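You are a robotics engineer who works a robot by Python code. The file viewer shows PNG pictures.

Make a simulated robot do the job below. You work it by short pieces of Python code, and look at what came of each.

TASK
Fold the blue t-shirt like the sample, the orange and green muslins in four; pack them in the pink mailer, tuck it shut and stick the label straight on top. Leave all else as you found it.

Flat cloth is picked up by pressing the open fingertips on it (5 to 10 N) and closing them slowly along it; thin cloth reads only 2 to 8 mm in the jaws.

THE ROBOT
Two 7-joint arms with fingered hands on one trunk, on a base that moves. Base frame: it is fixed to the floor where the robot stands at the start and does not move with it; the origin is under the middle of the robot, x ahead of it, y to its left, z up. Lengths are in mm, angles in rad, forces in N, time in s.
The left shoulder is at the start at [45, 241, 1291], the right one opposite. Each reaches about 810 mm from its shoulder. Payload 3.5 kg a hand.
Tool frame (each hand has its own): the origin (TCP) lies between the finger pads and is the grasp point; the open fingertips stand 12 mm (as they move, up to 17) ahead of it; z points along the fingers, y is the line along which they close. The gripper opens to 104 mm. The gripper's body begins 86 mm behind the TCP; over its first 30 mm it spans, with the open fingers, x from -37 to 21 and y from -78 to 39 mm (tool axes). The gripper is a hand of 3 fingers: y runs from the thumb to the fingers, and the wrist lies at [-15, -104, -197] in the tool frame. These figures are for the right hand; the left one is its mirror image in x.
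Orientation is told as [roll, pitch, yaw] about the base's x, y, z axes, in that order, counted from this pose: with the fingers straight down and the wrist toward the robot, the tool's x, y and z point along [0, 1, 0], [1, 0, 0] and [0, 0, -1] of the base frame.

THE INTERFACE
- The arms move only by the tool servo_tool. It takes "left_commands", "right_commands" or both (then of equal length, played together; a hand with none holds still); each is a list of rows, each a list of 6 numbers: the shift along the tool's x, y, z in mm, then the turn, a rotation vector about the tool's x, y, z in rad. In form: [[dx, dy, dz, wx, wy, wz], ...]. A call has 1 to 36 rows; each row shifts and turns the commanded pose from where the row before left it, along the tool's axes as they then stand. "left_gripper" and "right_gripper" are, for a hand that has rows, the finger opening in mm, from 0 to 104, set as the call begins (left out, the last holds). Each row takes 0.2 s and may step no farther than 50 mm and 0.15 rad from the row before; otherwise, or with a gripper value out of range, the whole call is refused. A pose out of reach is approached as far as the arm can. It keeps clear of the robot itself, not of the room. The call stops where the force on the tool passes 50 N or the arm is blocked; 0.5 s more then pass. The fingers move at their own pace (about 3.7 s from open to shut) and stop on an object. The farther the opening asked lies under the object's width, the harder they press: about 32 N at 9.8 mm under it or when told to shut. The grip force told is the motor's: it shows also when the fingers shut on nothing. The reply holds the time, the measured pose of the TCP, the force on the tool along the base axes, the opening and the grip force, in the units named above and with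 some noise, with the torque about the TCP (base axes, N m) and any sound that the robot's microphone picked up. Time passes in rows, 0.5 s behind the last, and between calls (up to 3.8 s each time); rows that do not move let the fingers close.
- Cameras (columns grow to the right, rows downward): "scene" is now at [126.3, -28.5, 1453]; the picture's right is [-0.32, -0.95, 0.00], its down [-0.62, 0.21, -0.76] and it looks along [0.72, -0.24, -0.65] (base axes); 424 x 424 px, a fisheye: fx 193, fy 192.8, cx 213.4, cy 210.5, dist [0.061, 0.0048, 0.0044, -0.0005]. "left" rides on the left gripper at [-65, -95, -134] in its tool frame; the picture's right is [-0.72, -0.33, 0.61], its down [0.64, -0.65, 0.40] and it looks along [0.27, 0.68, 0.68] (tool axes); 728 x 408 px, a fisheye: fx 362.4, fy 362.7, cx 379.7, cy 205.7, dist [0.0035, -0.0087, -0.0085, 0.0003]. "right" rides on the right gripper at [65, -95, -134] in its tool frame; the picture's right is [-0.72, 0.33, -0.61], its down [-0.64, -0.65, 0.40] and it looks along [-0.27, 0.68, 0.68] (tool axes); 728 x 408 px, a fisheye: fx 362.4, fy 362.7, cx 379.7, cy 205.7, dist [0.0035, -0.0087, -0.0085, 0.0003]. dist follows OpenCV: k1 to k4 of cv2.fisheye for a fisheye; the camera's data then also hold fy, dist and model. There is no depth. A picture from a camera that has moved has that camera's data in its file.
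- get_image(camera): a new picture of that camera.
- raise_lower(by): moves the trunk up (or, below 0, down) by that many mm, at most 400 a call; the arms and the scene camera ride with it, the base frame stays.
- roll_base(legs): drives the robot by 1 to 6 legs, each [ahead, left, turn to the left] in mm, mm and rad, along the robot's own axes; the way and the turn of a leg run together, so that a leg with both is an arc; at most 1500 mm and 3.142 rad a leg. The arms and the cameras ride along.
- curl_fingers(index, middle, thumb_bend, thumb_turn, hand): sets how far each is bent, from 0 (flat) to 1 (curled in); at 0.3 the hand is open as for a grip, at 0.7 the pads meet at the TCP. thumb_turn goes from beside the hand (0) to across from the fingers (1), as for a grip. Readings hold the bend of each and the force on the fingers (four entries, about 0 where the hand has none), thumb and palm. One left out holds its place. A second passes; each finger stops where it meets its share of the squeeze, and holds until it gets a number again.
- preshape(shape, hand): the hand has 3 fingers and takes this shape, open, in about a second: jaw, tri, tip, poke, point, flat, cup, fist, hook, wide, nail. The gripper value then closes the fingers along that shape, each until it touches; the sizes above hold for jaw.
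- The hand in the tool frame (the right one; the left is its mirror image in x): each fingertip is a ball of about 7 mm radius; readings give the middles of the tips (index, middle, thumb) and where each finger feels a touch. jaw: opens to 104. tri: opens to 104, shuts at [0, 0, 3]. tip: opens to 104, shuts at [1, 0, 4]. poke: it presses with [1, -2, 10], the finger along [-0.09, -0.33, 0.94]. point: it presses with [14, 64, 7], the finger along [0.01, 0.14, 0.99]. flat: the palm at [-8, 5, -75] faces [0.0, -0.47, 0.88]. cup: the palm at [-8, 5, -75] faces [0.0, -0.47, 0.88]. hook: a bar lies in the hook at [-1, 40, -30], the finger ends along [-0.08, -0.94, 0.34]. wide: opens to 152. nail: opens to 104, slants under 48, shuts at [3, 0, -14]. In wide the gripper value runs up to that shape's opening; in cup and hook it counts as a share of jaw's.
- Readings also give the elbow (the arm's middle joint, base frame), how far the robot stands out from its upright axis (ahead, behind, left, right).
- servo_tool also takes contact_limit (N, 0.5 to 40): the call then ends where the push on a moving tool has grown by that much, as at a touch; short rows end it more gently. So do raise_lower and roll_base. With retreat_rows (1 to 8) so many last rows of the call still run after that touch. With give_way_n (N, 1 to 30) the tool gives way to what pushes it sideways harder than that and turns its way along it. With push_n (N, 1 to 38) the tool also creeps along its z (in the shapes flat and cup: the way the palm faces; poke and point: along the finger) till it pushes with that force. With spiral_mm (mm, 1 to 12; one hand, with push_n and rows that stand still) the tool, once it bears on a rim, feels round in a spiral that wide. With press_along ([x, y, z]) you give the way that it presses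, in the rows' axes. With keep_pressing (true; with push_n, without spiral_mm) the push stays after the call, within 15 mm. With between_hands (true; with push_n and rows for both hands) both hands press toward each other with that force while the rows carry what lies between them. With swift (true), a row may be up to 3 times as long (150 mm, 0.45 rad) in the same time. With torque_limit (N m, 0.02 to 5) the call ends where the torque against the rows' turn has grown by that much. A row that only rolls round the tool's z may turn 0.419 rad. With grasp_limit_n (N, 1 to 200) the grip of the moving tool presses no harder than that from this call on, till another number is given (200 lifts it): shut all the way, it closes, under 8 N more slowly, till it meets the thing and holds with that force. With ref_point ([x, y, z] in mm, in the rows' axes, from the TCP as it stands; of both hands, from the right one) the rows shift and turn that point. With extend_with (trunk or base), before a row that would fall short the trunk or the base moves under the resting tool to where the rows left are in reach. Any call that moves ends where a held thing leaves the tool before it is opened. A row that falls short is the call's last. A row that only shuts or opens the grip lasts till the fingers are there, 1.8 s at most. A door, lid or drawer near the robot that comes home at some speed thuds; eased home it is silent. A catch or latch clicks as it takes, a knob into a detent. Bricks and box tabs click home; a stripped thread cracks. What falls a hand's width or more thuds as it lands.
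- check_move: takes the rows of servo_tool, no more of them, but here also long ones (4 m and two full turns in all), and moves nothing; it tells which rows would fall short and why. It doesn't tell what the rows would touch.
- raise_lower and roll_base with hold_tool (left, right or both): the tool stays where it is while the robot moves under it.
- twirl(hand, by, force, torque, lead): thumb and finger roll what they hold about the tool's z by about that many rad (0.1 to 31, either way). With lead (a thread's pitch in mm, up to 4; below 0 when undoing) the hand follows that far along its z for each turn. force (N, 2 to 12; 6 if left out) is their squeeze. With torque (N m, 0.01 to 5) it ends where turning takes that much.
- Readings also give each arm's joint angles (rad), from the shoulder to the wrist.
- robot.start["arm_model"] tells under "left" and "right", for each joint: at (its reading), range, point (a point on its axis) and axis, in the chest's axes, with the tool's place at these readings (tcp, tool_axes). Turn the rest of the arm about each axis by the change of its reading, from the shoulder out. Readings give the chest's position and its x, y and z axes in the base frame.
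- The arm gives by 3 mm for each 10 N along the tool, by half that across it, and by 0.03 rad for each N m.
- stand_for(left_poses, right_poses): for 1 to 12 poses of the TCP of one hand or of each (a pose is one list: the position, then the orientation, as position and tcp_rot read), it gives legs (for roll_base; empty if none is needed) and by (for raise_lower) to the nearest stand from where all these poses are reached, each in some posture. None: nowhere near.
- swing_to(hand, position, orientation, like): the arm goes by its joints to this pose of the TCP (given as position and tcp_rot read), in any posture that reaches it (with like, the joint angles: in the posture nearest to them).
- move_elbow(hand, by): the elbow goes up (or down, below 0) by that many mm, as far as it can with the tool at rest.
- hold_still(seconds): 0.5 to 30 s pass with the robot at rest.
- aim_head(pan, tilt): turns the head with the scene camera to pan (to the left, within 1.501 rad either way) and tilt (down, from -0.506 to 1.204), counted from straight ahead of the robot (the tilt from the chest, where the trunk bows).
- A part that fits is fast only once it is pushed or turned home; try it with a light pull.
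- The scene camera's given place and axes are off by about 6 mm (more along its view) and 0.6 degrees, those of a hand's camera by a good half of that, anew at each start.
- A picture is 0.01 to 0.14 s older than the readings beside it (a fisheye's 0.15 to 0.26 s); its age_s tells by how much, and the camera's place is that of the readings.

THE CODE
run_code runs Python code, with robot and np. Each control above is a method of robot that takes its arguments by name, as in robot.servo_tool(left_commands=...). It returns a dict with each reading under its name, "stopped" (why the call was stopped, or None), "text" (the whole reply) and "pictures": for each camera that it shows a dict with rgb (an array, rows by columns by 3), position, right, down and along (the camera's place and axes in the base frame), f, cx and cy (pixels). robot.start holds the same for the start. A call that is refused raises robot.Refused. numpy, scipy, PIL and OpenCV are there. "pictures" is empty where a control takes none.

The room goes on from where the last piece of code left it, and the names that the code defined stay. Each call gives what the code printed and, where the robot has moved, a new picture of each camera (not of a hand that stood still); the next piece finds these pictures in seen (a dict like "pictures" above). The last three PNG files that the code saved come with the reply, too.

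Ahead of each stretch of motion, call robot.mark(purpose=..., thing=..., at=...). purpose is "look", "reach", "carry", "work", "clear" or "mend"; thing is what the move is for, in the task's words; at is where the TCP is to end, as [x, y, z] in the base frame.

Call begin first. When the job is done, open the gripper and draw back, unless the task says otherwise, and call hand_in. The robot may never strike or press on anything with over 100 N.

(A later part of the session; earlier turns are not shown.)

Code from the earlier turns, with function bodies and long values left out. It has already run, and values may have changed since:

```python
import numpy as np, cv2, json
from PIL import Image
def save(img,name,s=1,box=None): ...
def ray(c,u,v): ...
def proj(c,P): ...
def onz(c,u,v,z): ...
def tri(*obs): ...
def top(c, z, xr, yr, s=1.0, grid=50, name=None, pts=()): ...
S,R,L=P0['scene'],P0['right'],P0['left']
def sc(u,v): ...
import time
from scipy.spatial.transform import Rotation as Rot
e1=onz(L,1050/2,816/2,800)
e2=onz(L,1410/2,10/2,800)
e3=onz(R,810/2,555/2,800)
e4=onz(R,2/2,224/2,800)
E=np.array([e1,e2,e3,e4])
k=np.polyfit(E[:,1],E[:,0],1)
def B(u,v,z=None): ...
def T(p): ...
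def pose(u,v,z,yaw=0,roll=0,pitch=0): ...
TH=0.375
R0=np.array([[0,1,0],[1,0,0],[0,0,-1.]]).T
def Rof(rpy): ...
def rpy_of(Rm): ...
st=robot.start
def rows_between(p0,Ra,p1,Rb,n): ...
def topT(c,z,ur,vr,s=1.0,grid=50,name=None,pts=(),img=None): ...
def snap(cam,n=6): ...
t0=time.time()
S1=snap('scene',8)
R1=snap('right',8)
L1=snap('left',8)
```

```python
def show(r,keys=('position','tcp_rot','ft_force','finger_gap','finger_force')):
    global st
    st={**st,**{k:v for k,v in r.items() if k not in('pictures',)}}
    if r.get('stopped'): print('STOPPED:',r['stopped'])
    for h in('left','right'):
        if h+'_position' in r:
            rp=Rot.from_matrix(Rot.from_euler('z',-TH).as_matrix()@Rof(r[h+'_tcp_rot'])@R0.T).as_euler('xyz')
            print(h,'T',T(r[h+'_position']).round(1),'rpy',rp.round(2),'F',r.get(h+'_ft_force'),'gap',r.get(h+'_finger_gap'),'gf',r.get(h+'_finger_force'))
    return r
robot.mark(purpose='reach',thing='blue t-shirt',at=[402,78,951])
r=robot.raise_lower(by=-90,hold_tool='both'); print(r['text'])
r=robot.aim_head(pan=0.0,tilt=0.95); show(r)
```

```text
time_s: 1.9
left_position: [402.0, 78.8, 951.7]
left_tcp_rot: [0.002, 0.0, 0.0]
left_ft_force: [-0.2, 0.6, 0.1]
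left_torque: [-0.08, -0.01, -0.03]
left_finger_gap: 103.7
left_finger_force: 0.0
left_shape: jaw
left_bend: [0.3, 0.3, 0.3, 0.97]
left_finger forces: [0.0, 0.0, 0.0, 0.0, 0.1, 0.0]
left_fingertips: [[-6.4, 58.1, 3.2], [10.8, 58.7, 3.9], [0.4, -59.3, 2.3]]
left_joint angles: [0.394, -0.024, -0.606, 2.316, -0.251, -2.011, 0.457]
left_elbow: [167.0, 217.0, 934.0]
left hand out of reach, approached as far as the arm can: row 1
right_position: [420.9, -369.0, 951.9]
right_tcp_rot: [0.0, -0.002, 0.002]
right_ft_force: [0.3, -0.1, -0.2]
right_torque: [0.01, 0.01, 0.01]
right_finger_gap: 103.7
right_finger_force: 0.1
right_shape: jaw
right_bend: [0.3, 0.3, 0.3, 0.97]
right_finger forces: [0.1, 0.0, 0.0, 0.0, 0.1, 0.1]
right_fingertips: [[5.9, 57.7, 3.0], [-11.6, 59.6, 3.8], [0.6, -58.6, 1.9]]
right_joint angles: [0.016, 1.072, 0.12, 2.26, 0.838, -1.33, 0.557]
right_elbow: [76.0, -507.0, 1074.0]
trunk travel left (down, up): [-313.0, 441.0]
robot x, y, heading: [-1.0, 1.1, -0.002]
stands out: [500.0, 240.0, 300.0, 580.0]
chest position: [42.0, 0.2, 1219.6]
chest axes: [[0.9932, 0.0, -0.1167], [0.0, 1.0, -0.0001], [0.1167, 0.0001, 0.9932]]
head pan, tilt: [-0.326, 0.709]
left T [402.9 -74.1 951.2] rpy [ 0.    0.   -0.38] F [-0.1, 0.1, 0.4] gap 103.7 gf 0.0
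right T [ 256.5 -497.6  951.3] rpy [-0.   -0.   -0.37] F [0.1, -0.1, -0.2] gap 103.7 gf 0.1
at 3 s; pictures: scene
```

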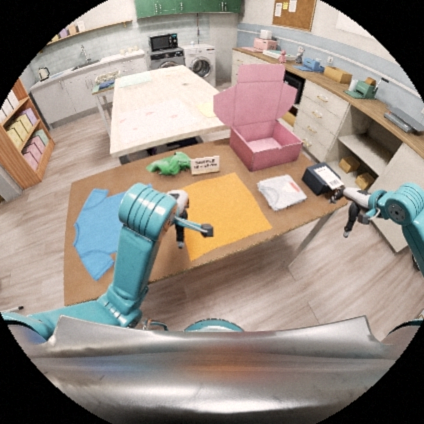

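```python
S2=snap('scene',6)
print(S2['position'],S2['along'])
for (u,v) in [(130,327),(170,331),(213,332),(260,330)]:
    print((u,v),onz(S2,u,v,800).round(),onz(S2,u,v,150).round())
save(S2['rgb'],'a.png',4,(20,130,380,380))
topT(S2,800,(280,1000),(-850,450),1.15,name='b.png')
AM=robot.start['arm_model']
def fk(h,q):
    m=AM[h]; Rm=np.eye(3); t=np.zeros(3); J=[];pts=[]
    for i in range(7):
        a=np.array(m['axis'][i]); a/=np.linalg.norm(a); p=np.array(m['point'][i])
        J.append((Rm@a,Rm@p+t))
        Ri=Rot.from_rotvec(a*(q[i]-m['at'][i])).as_matrix()
        t=t+Rm@(p-Ri@p); Rm=Rm@Ri
    return Rm@np.array(m['tcp'])+t, Rm@np.array(m['tool_axes']).T, J
def chest(r=None):
    r=r or st
    return np.array(r['chest position']),np.array(r['chest axes']).T
cp,cR=chest()
for h in('left','right'):
    p,Rm,J=fk(h,st[h+'_joint angles']); print(cp+cR@p,st[h+'_position'],rpy_of(cR@Rm),cp+cR@J[3][1],st[h+'_elbow'])
```

```text
[ 1.4030e+02 -1.0000e-01  1.3592e+03] [ 0.5822 -0.0009 -0.8131]
(130, 327) [142. 232. 800.] [144. 501. 150.]
(170, 331) [142. 116. 800.] [145. 252. 150.]
(213, 332) [144.   1. 800.] [148.   2. 150.]
(260, 330) [ 144. -126.  800.] [ 149. -272.  150.]
[401.88601362  78.43565844 950.7493465 ] [402.0, 78.6, 951.2] [ 0.00210396  0.00177134 -0.0002024 ] [166.90540224 216.87757618 933.96826428] [167.0, 217.0, 934.0]
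[ 420.66181329 -368.94881269  951.26531844] [420.9, -369.1, 951.3] [ 8.53552327e-04 -3.21781517e-05  1.34973606e-03] [  76.01086921 -506.97417112 1073.69590716] [76.0, -507.0, 1074.0]
at 3 s; pictures: a.png, b.png
```

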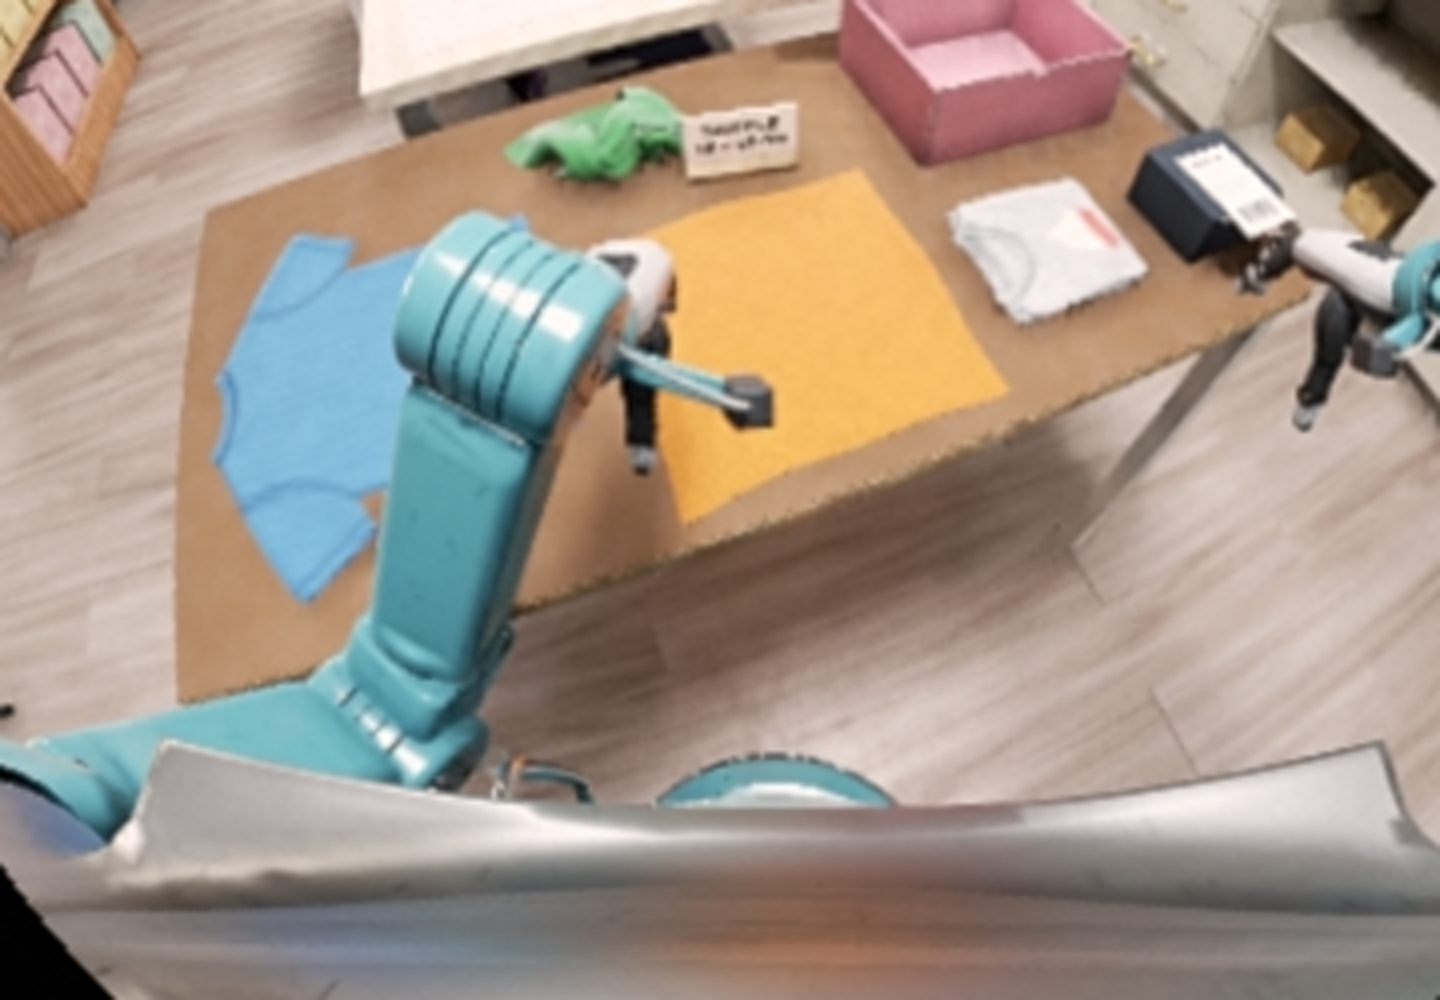

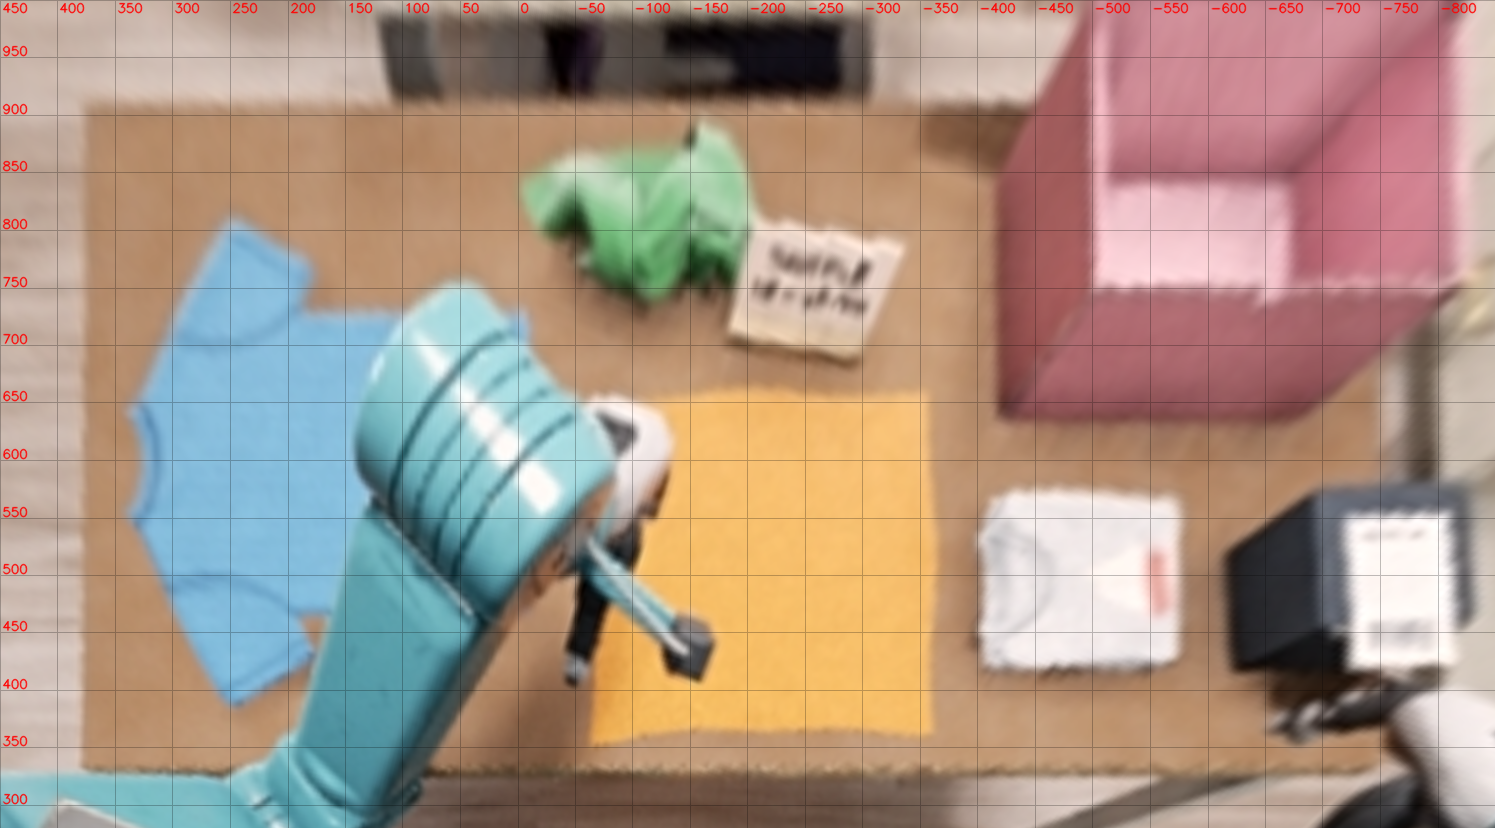

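```python
def leg_to(u,v,hd=None):
    hd=TH if hd is None else hd
    x,y,h0=st['robot x, y, heading']; d=B(u,v)-np.array([x,y]); dth=hd-h0
    a=h0+dth/2; k=np.sinc(dth/2/np.pi)
    return [float((d[0]*np.cos(a)+d[1]*np.sin(a))/k),float((-d[0]*np.sin(a)+d[1]*np.cos(a))/k),float(dth)]
lg=leg_to(155,125); print(lg)
robot.mark(purpose='reach',thing='blue t-shirt',at=list(B(557,203,951)))
r=robot.roll_base(legs=[lg]); show(r); print(r['text']); print(T(r['robot x, y, heading']))
```

```text
[130.38063064571512, 151.45959417924922, 0.377]
left T [556.7 201.3 951. ] rpy [0. 0. 0.] F [0.1, 0.4, -0.8] gap 103.7 gf 0.1
right T [ 575.8 -246.4  951.3] rpy [0. 0. 0.] F [-0.1, 0.0, -0.3] gap 103.7 gf 0.1
time_s: 5.0
left_position: [444.3, 391.2, 951.0]
left_tcp_rot: [0.002, 0.002, 0.375]
left_ft_force: [0.1, 0.4, -0.8]
left_torque: [-0.02, -0.04, -0.03]
left_finger_gap: 103.7
left_finger_force: 0.1
left_shape: jaw
left_bend: [0.3, 0.3, 0.3, 0.97]
left_finger forces: [0.1, 0.0, 0.0, 0.0, 0.0, 0.1]
left_fingertips: [[-6.4, 58.1, 3.2], [10.8, 58.7, 3.9], [0.4, -59.3, 2.3]]
left_joint angles: [0.394, -0.024, -0.606, 2.314, -0.25, -2.009, 0.459]
left_elbow: [175.0, 434.0, 934.0]
right_position: [626.0, -18.4, 951.3]
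right_tcp_rot: [0.0, 0.0, 0.377]
right_ft_force: [-0.1, 0.0, -0.3]
right_torque: [0.01, -0.02, -0.01]
right_finger_gap: 103.7
right_finger_force: 0.1
right_shape: jaw
right_bend: [0.3, 0.3, 0.3, 0.97]
right_finger forces: [0.0, 0.1, 0.1, 0.0, 0.0, 0.1]
right_fingertips: [[5.9, 57.7, 3.0], [-11.6, 59.6, 3.8], [0.6, -58.6, 1.9]]
right_joint angles: [0.016, 1.072, 0.12, 2.26, 0.836, -1.33, 0.557]
right_elbow: [356.0, -273.0, 1074.0]
trunk travel left (down, up): [-314.0, 441.0]
robot x, y, heading: [95.9, 169.6, 0.375]
stands out: [500.0, 240.0, 300.0, 580.0]
chest position: [138.2, 186.3, 1219.5]
chest axes: [[0.924, 0.364, -0.1169], [-0.3665, 0.9304, -0.0002], [0.1087, 0.043, 0.9931]]
head pan, tilt: [-0.002, 0.949]
[151.35550187 122.68855714   0.375     ]
at 5 s; pictures: scene, right, left
```

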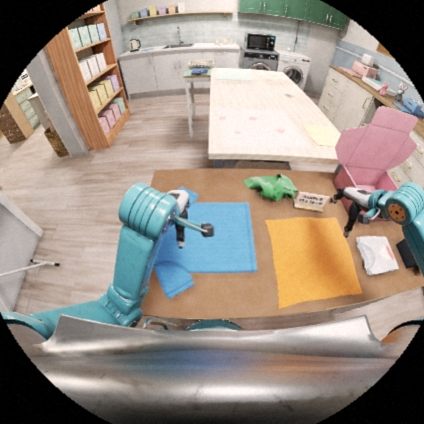

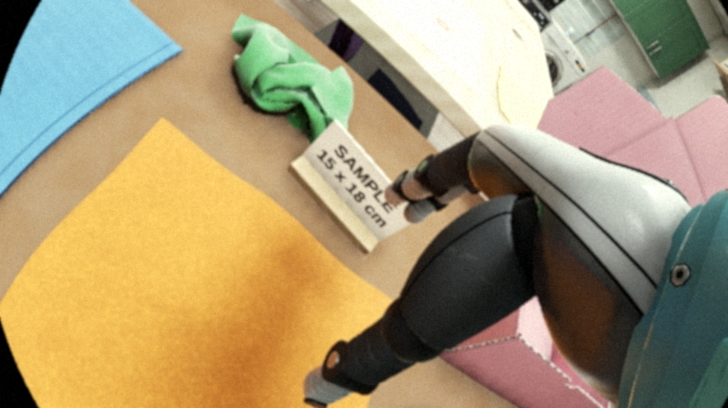

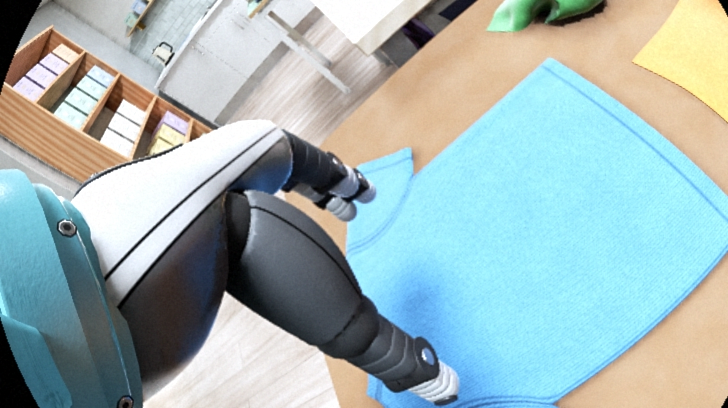

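```python
S3=snap('scene',6); R3=snap('right',6); L3=snap('left',6)
for nm,c in dict(S1=S1,S2=S2,S3=S3).items(): c['cam']='scene'
for c in (R1,R3): c['cam']='right'
for c in (L1,L3): c['cam']='left'
def score(c,col):
    im=cv2.GaussianBlur(c['rgb'].astype(np.float32),(0,0),0.6); r,g,b=im[...,0],im[...,1],im[...,2]
    s=r+g+b+1
    if col=='orange': return (g-b)/s
    if col=='blue': return (b-r)/s
    if col=='green': return (g-r)/s
for c,pp in [(S1,0),(R1,0),(L1,0),(S3,0),(R3,0),(L3,0)]:
    out=[]
    for col,pin,pout in [('orange',(600,-300),(600,-385)),('orange',(620,-120),(620,-40)),('blue',(700,40),(760,40))]:
        sm=score(c,col); v=[]
        for p in (pin,pout):
            uv=proj(c,B(*p,800)).round().astype(int)
            v.append(round(float(sm[uv[1],uv[0]]),2) if 0<=uv[0]<sm.shape[1] and 0<=uv[1]<sm.shape[0] else None)
        out.append(v)
    print(c['cam'],out)
topT(S3,800,(320,950),(-450,420),1.5,name='a.png')
topT(L3,800,(320,950),(-450,420),1.5,name='b.png')
save(R3['rgb'],'c.png',6,(210,0,400,170))
```

```text
scene [[0.15, 0.08], [0.15, 0.06], [0.16, -0.17]]
right [[None, 0.09], [None, None], [None, None]]
left [[0.09, 0.06], [0.1, 0.05], [0.08, 0.07]]
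scene [[0.15, 0.05], [0.16, 0.07], [0.16, -0.17]]
right [[0.2, 0.08], [0.18, 0.09], [0.15, -0.16]]
left [[None, None], [0.11, 0.05], [0.15, -0.12]]
at 5 s; pictures: a.png, b.png, c.png
```

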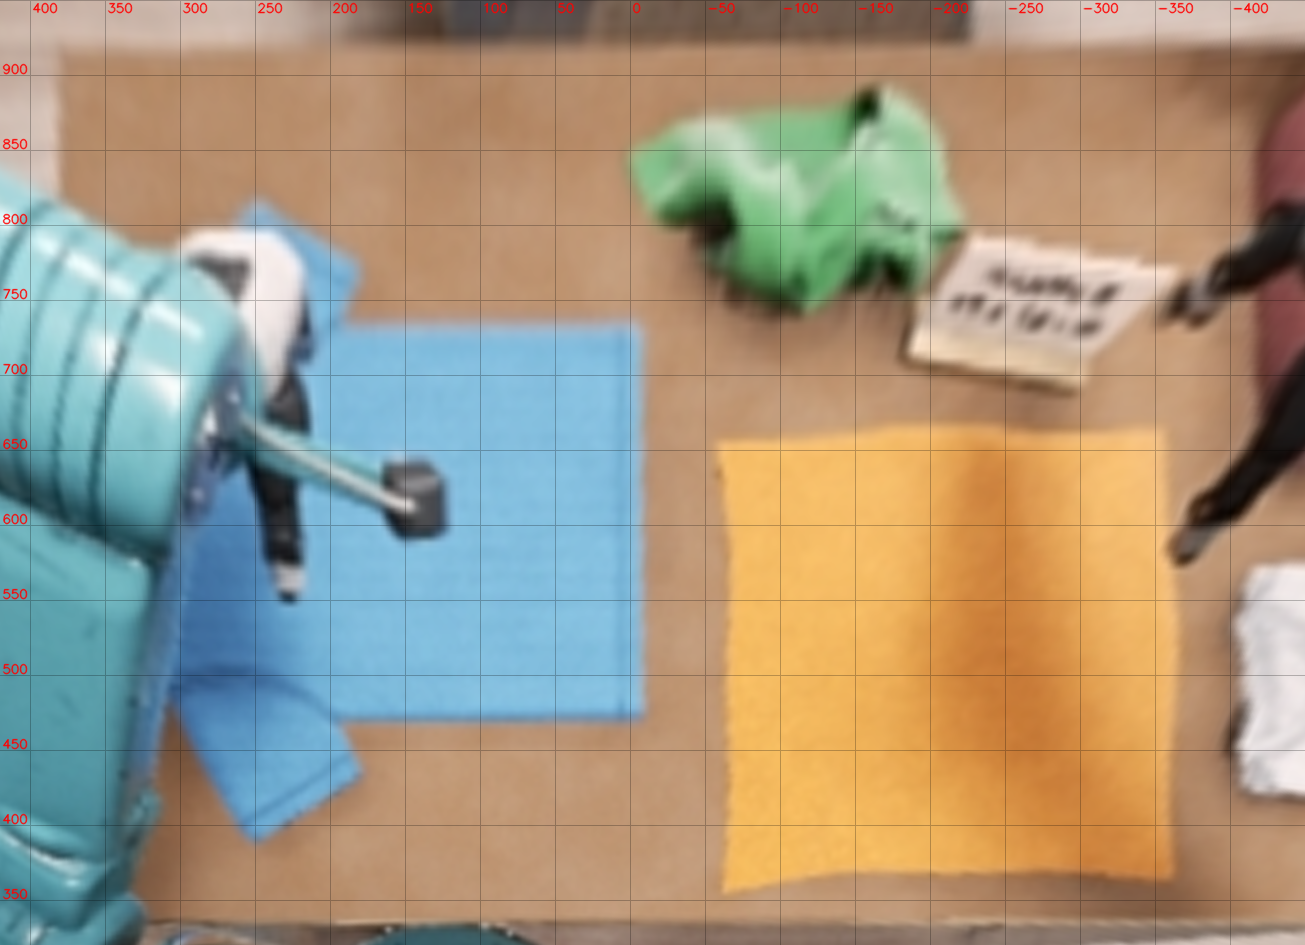

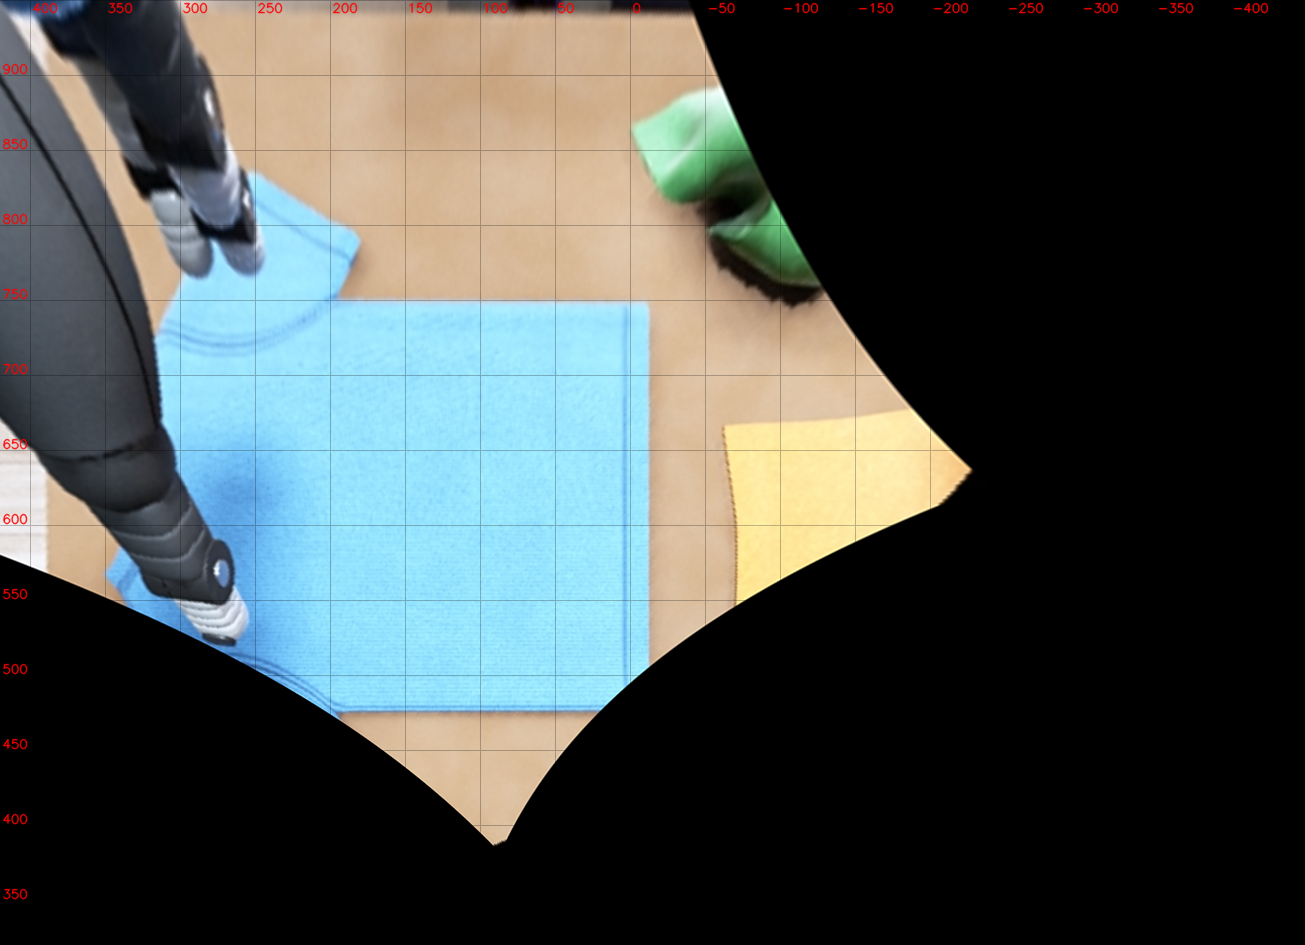

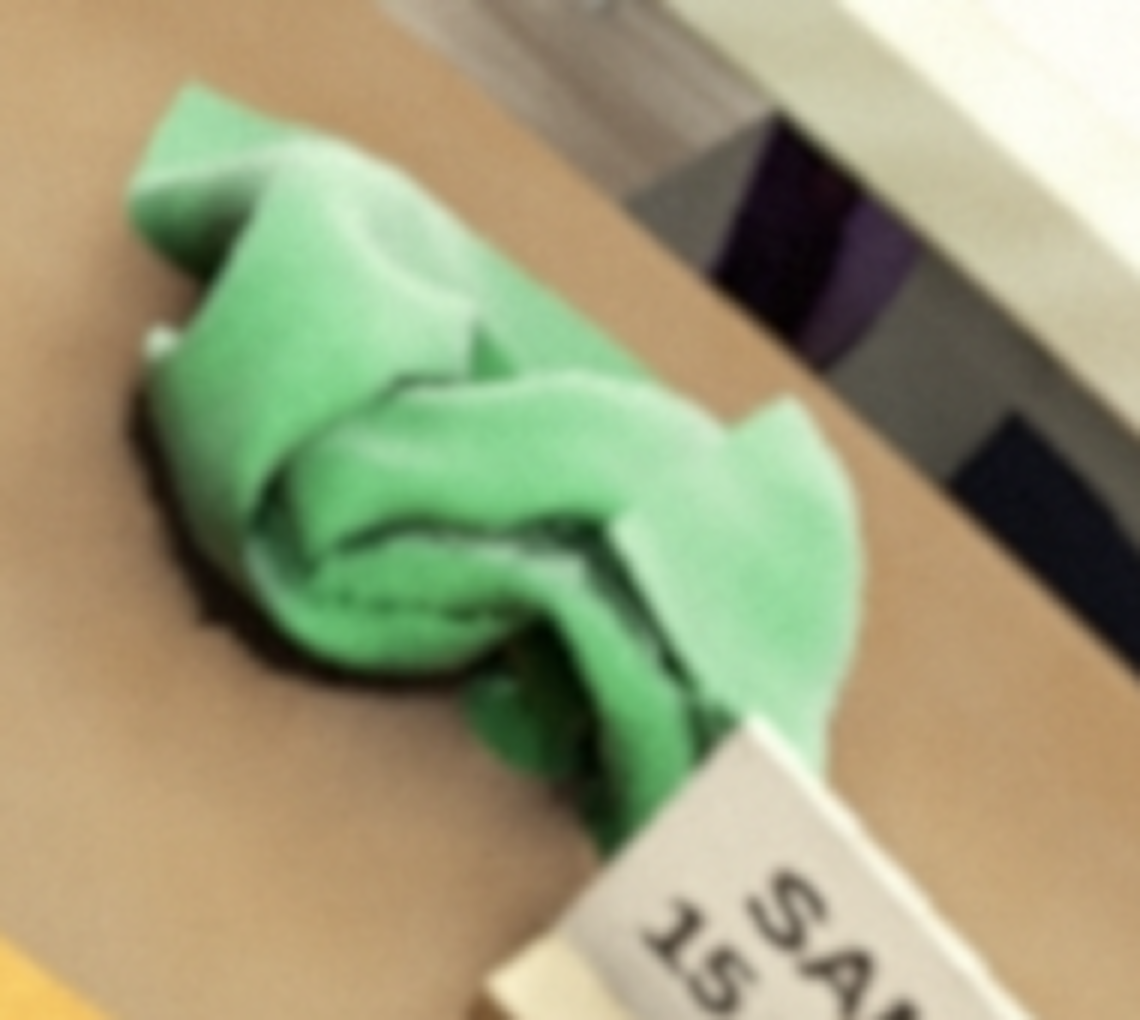

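```python
from scipy.optimize import least_squares
from scipy.ndimage import map_coordinates, gaussian_filter1d
segs=[('orange',(362,-65),(659,-62)),('orange',(661,-62),(665,-358)),('orange',(665,-361),(368,-363)),('orange',(370,-362),(364,-63)),
      ('blue',(474,-10),(474,192)),('blue',(740,192),(740,-10)),('blue',(740,-10),(474,-10)),('blue',(780,182),(822,250)),('blue',(822,252),(655,342)),('blue',(560,342),(392,252)),('blue',(392,250),(436,180))]
cent={'orange':np.array([515,-210.]),'blue':np.array([607,180.])}
samples=[]
for col,a,b in segs:
    a=np.array(a,float);b=np.array(b,float);Ln=np.linalg.norm(b-a);t=(b-a)/Ln;n=np.array([t[1],-t[0]])
    if n@((a+b)/2-cent[col])<0:n=-n
    for s in np.arange(22,Ln-20,22): samples.append((col,a+t*s,n))
views=dict(S1=S1,S2=S2,S3=S3,R1=R1,R3=R3,L1=L1,L3=L3)
obs=[]
for vn,c in views.items():
    sm={col:score(c,col) for col in('orange','blue')}; rgb=c['rgb'].astype(np.float32)
    for i,(col,p,n) in enumerate(samples):
        ss=np.arange(-26,26.1,0.5); Pw=np.array([B(*(p+n*s),802) for s in ss]); uv=proj(c,Pw)
        H,W=sm[col].shape
        if uv.min()<2 or uv[:,0].max()>W-3 or uv[:,1].max()>H-3: continue
        pr=np.stack([map_coordinates(rgb[...,k],[uv[:,1],uv[:,0]],order=3) for k in range(3)],-1)
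        ci=pr[:10].mean(0); co=pr[-10:].mean(0)
        okout=co[0]>co[1]>co[2] and 0.1<(co[0]-co[2])/co.sum()*1.0+0.03<0.3 and co[0]>110
        okin=(ci[2]>ci[0]+40 and ci[2]>ci[1] and ci[2]>180) if col=='blue' else (ci[0]>215 and ci[1]>140 and ci[0]-ci[2]>70)
        if not(okout and okin) or np.linalg.norm(ci-co)<35: continue
        w=(pr-co)@(ci-co)/((ci-co)@(ci-co)); res=np.linalg.norm(pr-co-np.outer(w,ci-co),axis=1)
        if res.max()>45: continue
        k=np.argmin(np.gradient(gaussian_filter1d(w,3))[8:-8])+8
        obs.append((vn,i,uv[k]))
print({vn:sum(o[0]==vn for o in obs) for vn in views},len(samples))
CAL={k:np.zeros(6) for k in('scene','left','right')}
def corr(c,x,base=None):
    A=np.array([c['right'],c['down'],c['along']]).T; U,_,Vt=np.linalg.svd(A); A=U@Vt
    A2=A@Rot.from_rotvec(x[3:]).as_matrix(); pos=np.array(c['position'])+A@x[:3]
    if base is not None:
        Rz=Rot.from_euler('z',base[2]).as_matrix(); o=np.array([96,170,0.]); pos=Rz@(pos-o)+o+np.array([base[0],base[1],0]); A2=Rz@A2
    d=dict(c); d.update(position=pos,right=A2[:,0],down=A2[:,1],along=A2[:,2]); return d
def resid(x):
    cal={'scene':x[:6],'left':x[6:12],'right':x[12:18]}; z=x[18]
    cs={vn:corr(c,cal[c['cam']],x[19:22] if vn.endswith('3') else None) for vn,c in views.items()}
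    off={}
    for vn,i,uv in obs:
        q=T(onz(cs[vn],*uv,z+(x[22] if samples[i][0]=='blue' else 0)))[:2]; off.setdefault(i,[]).append(((q-samples[i][1])@samples[i][2],1.0 if vn[0]=='S' else 0.5))
    r=[]
    for i,l in off.items():
        a=np.array(l); m=np.average(a[:,0],weights=1/a[:,1]**2); r+=list((a[:,0]-m)/a[:,1])
    pri=np.r_[x[:3]/np.array([3.5,3.5,7]),x[3:6]/0.007,x[6:9]/np.array([2,2,4]),x[9:12]/0.004,x[12:15]/np.array([2,2,4]),x[15:18]/0.004,x[19:21]/1.0,x[21]/0.002,(x[22]-1)/1.5]
    return np.r_[r,pri*1.5]
x0=np.zeros(23); x0[18]=802
sol=least_squares(resid,x0,loss='soft_l1',f_scale=2,x_scale=np.r_[[1,1,1,.002,.002,.002]*3,1,1,1,.002,1])
np.set_printoptions(suppress=True,precision=4,linewidth=150); print(sol.x, np.std(sol.fun),np.std(resid(x0)))
CAL={'scene':sol.x[:6],'left':sol.x[6:12],'right':sol.x[12:18]}
def C(c,cam=None): return corr(c,CAL[cam or c['cam']])
_snap=snap
def snap(cam,n=4):
    c=_snap(cam,n); c['cam']=cam; d=C(c); d['raw']=c; ALL.append(c); return d
ALL=[]
ZT=sol.x[18]
a=topT(C(S3),ZT,(320,950),(-150,420),1.5); b=topT(C(L3),ZT,(320,950),(-150,420),1.5)
Image.fromarray(np.hstack([a,b])).save('a.png')
```

```text
{'S1': 67, 'S2': 63, 'S3': 70, 'R1': 14, 'R3': 20, 'L1': 40, 'L3': 16} 93
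[  1.6494  -4.3698  -7.7322   0.007   -0.0018   0.0002  -0.0723   2.7063  -0.6063  -0.0001   0.0035  -0.0063  -0.1718   0.8145  -3.224   -0.0036
  -0.0001   0.004  802.7306  -0.5947   0.1533  -0.0006   1.3692] 2.842380549610589 6.872339336298963
at 5 s; pictures: a.png
```

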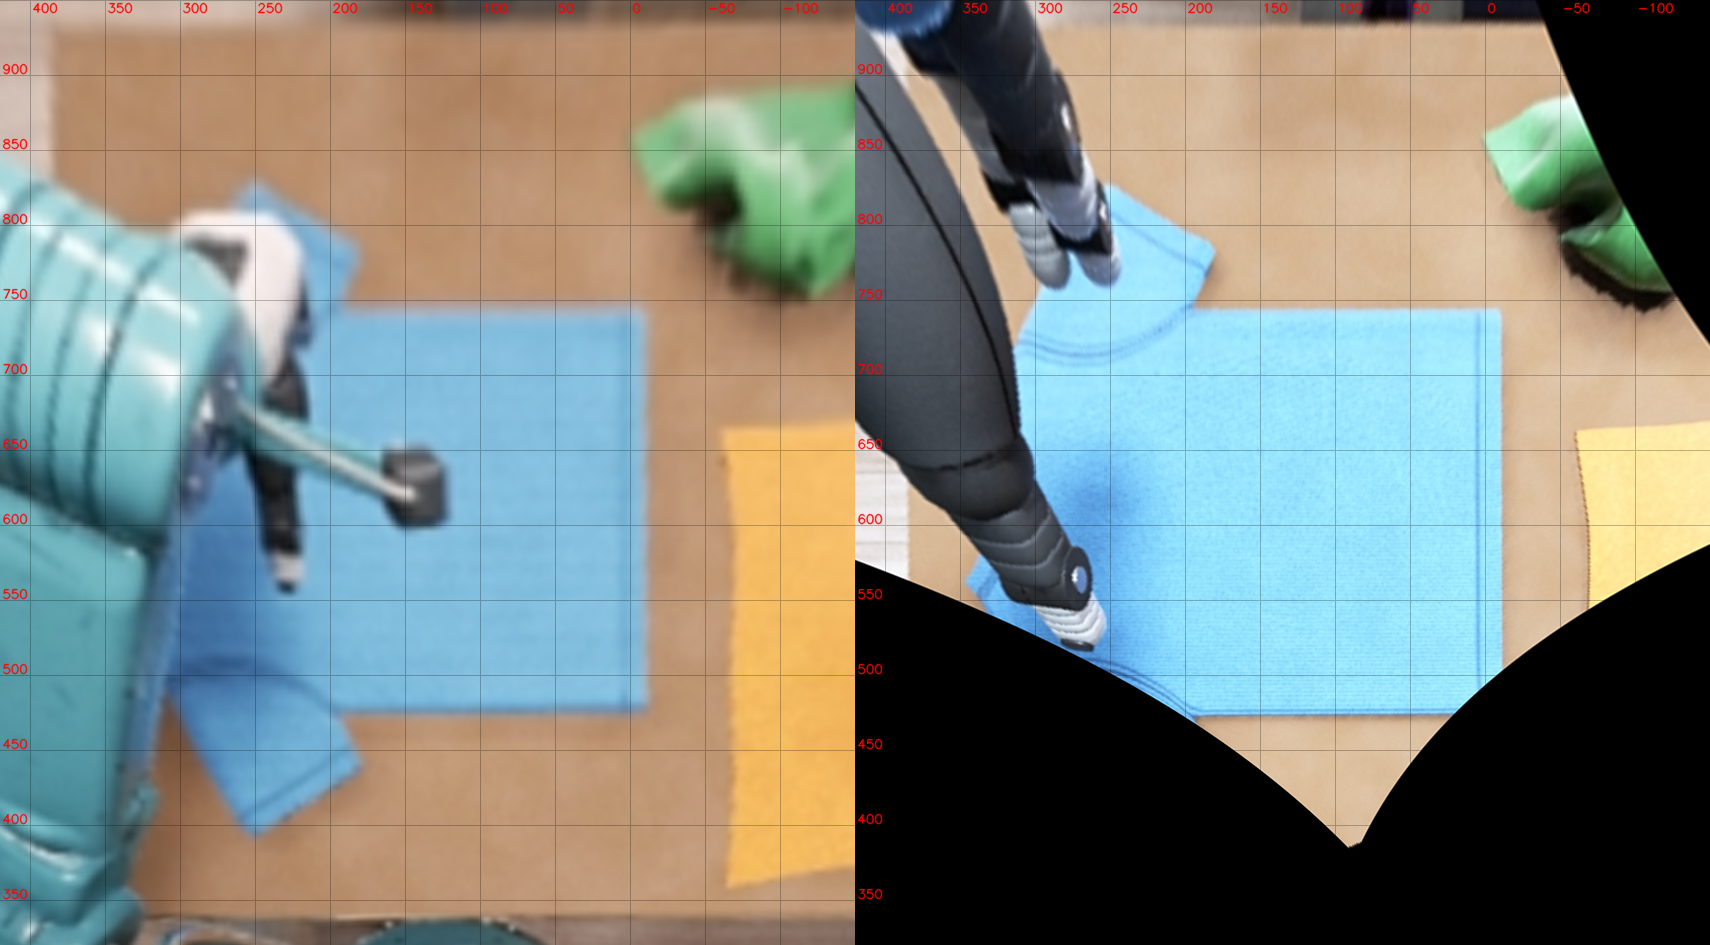

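```python
from scipy.interpolate import PchipInterpolator, CubicSpline
RzT=Rot.from_euler('z',TH).as_matrix()
def PR(w):  # w=(u,v,z,yaw,tv,tu)
    return B(w[0],w[1],w[2]), RzT@Rot.from_euler('zxy',[w[3],w[5],w[4]]).as_matrix()@R0
def Wof(p,Rm):
    a,b,c=Rot.from_matrix(RzT.T@Rm@R0.T).as_euler('zxy'); return np.r_[T(p),a,c,b]
def cur(h): return Wof(st[h+'_position'],Rof(st[h+'_tcp_rot']))
def full(w): return np.r_[np.array(w,float),np.zeros(6-len(w))]
def plan(paths,vmax=170,wmax=0.55,n=None,ease=True,start=None,ts=None):
    # paths: {hand:[waypoints]} with equal numbers of waypoints
    W={h:np.array([(start or {}).get(h,cur(h))]+[full(w) for w in p]) for h,p in paths.items()}
    K=len(next(iter(W.values())))
    if ts is None:
        d=np.max([np.maximum(np.linalg.norm(np.diff(w[:,:3],axis=0),axis=1)/vmax,np.linalg.norm(np.diff(w[:,3:],axis=0),axis=1)/wmax) for w in W.values()],0)
        d=np.maximum(d,0.05)
    else: d=np.array(ts,float)
    t=np.r_[0,np.cumsum(d)]
    f={h:PchipInterpolator(t,w) for h,w in W.items()}
    N=n or max(2,int(np.ceil(t[-1]/0.2))+(2 if ease else 0))
    while True:
        wv=np.ones(N)
        if ease and N>=5: wv[0]=wv[-1]=0.35; wv[1]=wv[-2]=0.75
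        s=np.r_[0,np.cumsum(wv)]/wv.sum()*t[-1]
        rows={};ok=True;pts={}
        for h in W:
            q=f[h](s); pts[h]=q; rr=[]
            for a,b in zip(q[:-1],q[1:]):
                p0,Ra=PR(a);p1,Rb=PR(b)
                dp=Ra.T@(p1-p0); dw=Rot.from_matrix(Ra.T@Rb).as_rotvec()
                if np.linalg.norm(dp)>49 or np.linalg.norm(dw)>0.147: ok=False
                rr.append([float(x) for x in np.r_[dp,dw]])
            rows[h]=rr
        if ok: return rows,pts
        N+=1
def chk(paths,**kw):
    rows,pts=plan(paths,**kw)
    for h in rows:
        rr=rows[h]
        if len(rr)>36: rr=plan(paths,**{**kw,'n':36})[0][h]
        t=robot.check_move(**{h+'_commands':rr})['text'].split('\n')[0]; print(h,len(rows[h]),t)
def go(paths,grip=None,hold=0,vmax=170,wmax=0.55,n=None,ease=True,ts=None,check=True,**kw):
    rows,pts=plan(paths,vmax,wmax,n,ease,ts=ts)
    for h in rows: rows[h]+= [[0.]*6]*hold
    N=len(next(iter(rows.values())))
    if check and N<=36:
        t=robot.check_move(**{h+'_commands':rows[h] for h in rows})['text']
        if 'fall short' in t: print(t); raise RuntimeError('not in reach')
    for i in range(0,N,36):
        a={h+'_commands':rows[h][i:i+36] for h in rows}
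        if i==0 and grip:
            for h,g in grip.items(): a[h+'_gripper']=g
        r=robot.servo_tool(**a,**kw); rep(r)
        if r['stopped']: break
    return r
def rep(r):
    global st
    st={**st,**{k:v for k,v in r.items() if k!='pictures'}}
    if r.get('stopped'): print('STOPPED:',r['stopped'])
    for ln in r['text'].split('\n'):
        k=ln.split(':')[0]
        if k not in r and 'pictures' not in ln or 'sound' in k: print('  !',ln)
    for h in('left','right'):
        w=cur(h); F=T(st[h+'_ft_force'])
        print(f"  {h[0]} {w[:3].round(1)} ang{w[3:].round(2)} F{F.round(1)} gap {st[h+'_finger_gap']} gf {st[h+'_finger_force']} ff {st[h+'_finger forces'][:2]+st[h+'_finger forces'][4:5]}")
    return r
def mark(p,thing,w): robot.mark(purpose=p,thing=thing,at=[float(x) for x in B(w[0],w[1],w[2])])
def still(hands,nrows,grip=None,step=None,**kw):
    a={}
    for h in hands:
        s=(step or {}).get(h,[])
        a[h+'_commands']=[list(map(float,x)) for x in s]+[[0.]*6]*(nrows-len(s))
    for h,g in (grip or {}).items(): a[h+'_gripper']=g
    return rep(robot.servo_tool(**a,**kw))
PI=np.pi
Lp=[(700,240,915,0),(790,240,850,0),(790,240,818,0),(740,240,880,0,-.2),(670,240,895,0,-.4),(600,240,830,0,-.55)]
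Rp=[(660,-60,925,0.9),(730,18,850,PI/2),(730,18,818,PI/2),(710,30,850,PI/2,-.2),(680,30,858,PI/2,-.45),(640,30,828,PI/2,-.7)]
chk({'left':Lp,'right':Rp})
print(T(st['chest position']))
```

```text
left 25 every row is in reach
right 25 every row is in reach
[ 196.8327  122.7347 1219.5   ]
at 5 s; pictures: scene
```

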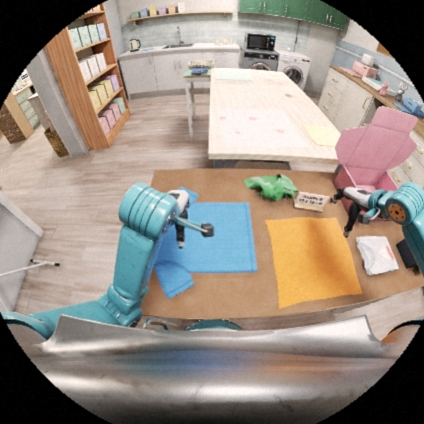

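```python
mark('reach','blue t-shirt',(788,240,828))
r=go({'left':[(715,228,915,0),(788,240,828,0)],'right':[(665,-70,925,1.0),(732,16,828,PI/2)]},grip={'left':30,'right':30},vmax=200,wmax=0.65)
print(st['left_fingertips'],st['right_fingertips'])
def tips(h):
    p=np.array(st[h+'_position']);Rm=Rof(st[h+'_tcp_rot']); return np.array([T(p+Rm@np.array(t)) for t in st[h+'_fingertips']]).round(1)
print(tips('left'),tips('right'))
def mk(c,ptsT,s=2,box=None,name='a.png'):
    img=c['rgb']; x0,y0=(box[0],box[1]) if box else (0,0)
    if box: img=img[box[1]:box[3],box[0]:box[2]]
    im=cv2.resize(np.ascontiguousarray(img),None,fx=s,fy=s,interpolation=cv2.INTER_CUBIC)
    for p in ptsT:
        u,v=proj(c,B(*p[:3])); cv2.drawMarker(im,(int((u-x0+.5)*s),int((v-y0+.5)*s)),(255,0,0),cv2.MARKER_CROSS,10,1)
    if name: Image.fromarray(im).save(name)
    return im
for h,nm in(('left','a.png'),('right','b.png')):
    c=snap(h,2); tp=tips(h); mk(c,list(tp)+[(p[0],p[1],804) for p in tp],name=nm)
```

```text
l [788.2 240.3 828.4] ang[0. 0. 0.] F[-0.4  0.8 -0.7] gap 30.4 gf 0.1 ff [0.0, 0.1, 0.0]
  r [732.5  16.1 828.3] ang[ 1.57 -0.    0.  ] F[-0.2  0.1  0.5] gap 30.0 gf 0.1 ff [0.0, 0.1, 0.0]
[[-5.3, 21.3, 3.5], [11.7, 22.1, 4.3], [-0.1, -23.5, 2.6]] [[5.0, 22.2, 3.7], [-11.6, 22.3, 3.2], [-0.1, -23.1, 3.2]]
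[[809.5 235.  824.8]
 [810.3 252.  824.1]
 [764.7 240.2 825.8]] [[727.6  38.3 824.7]
 [744.2  38.4 825.2]
 [732.5  -7.  825. ]]
at 8 s; pictures: scene, right, left, a.png, b.png
```

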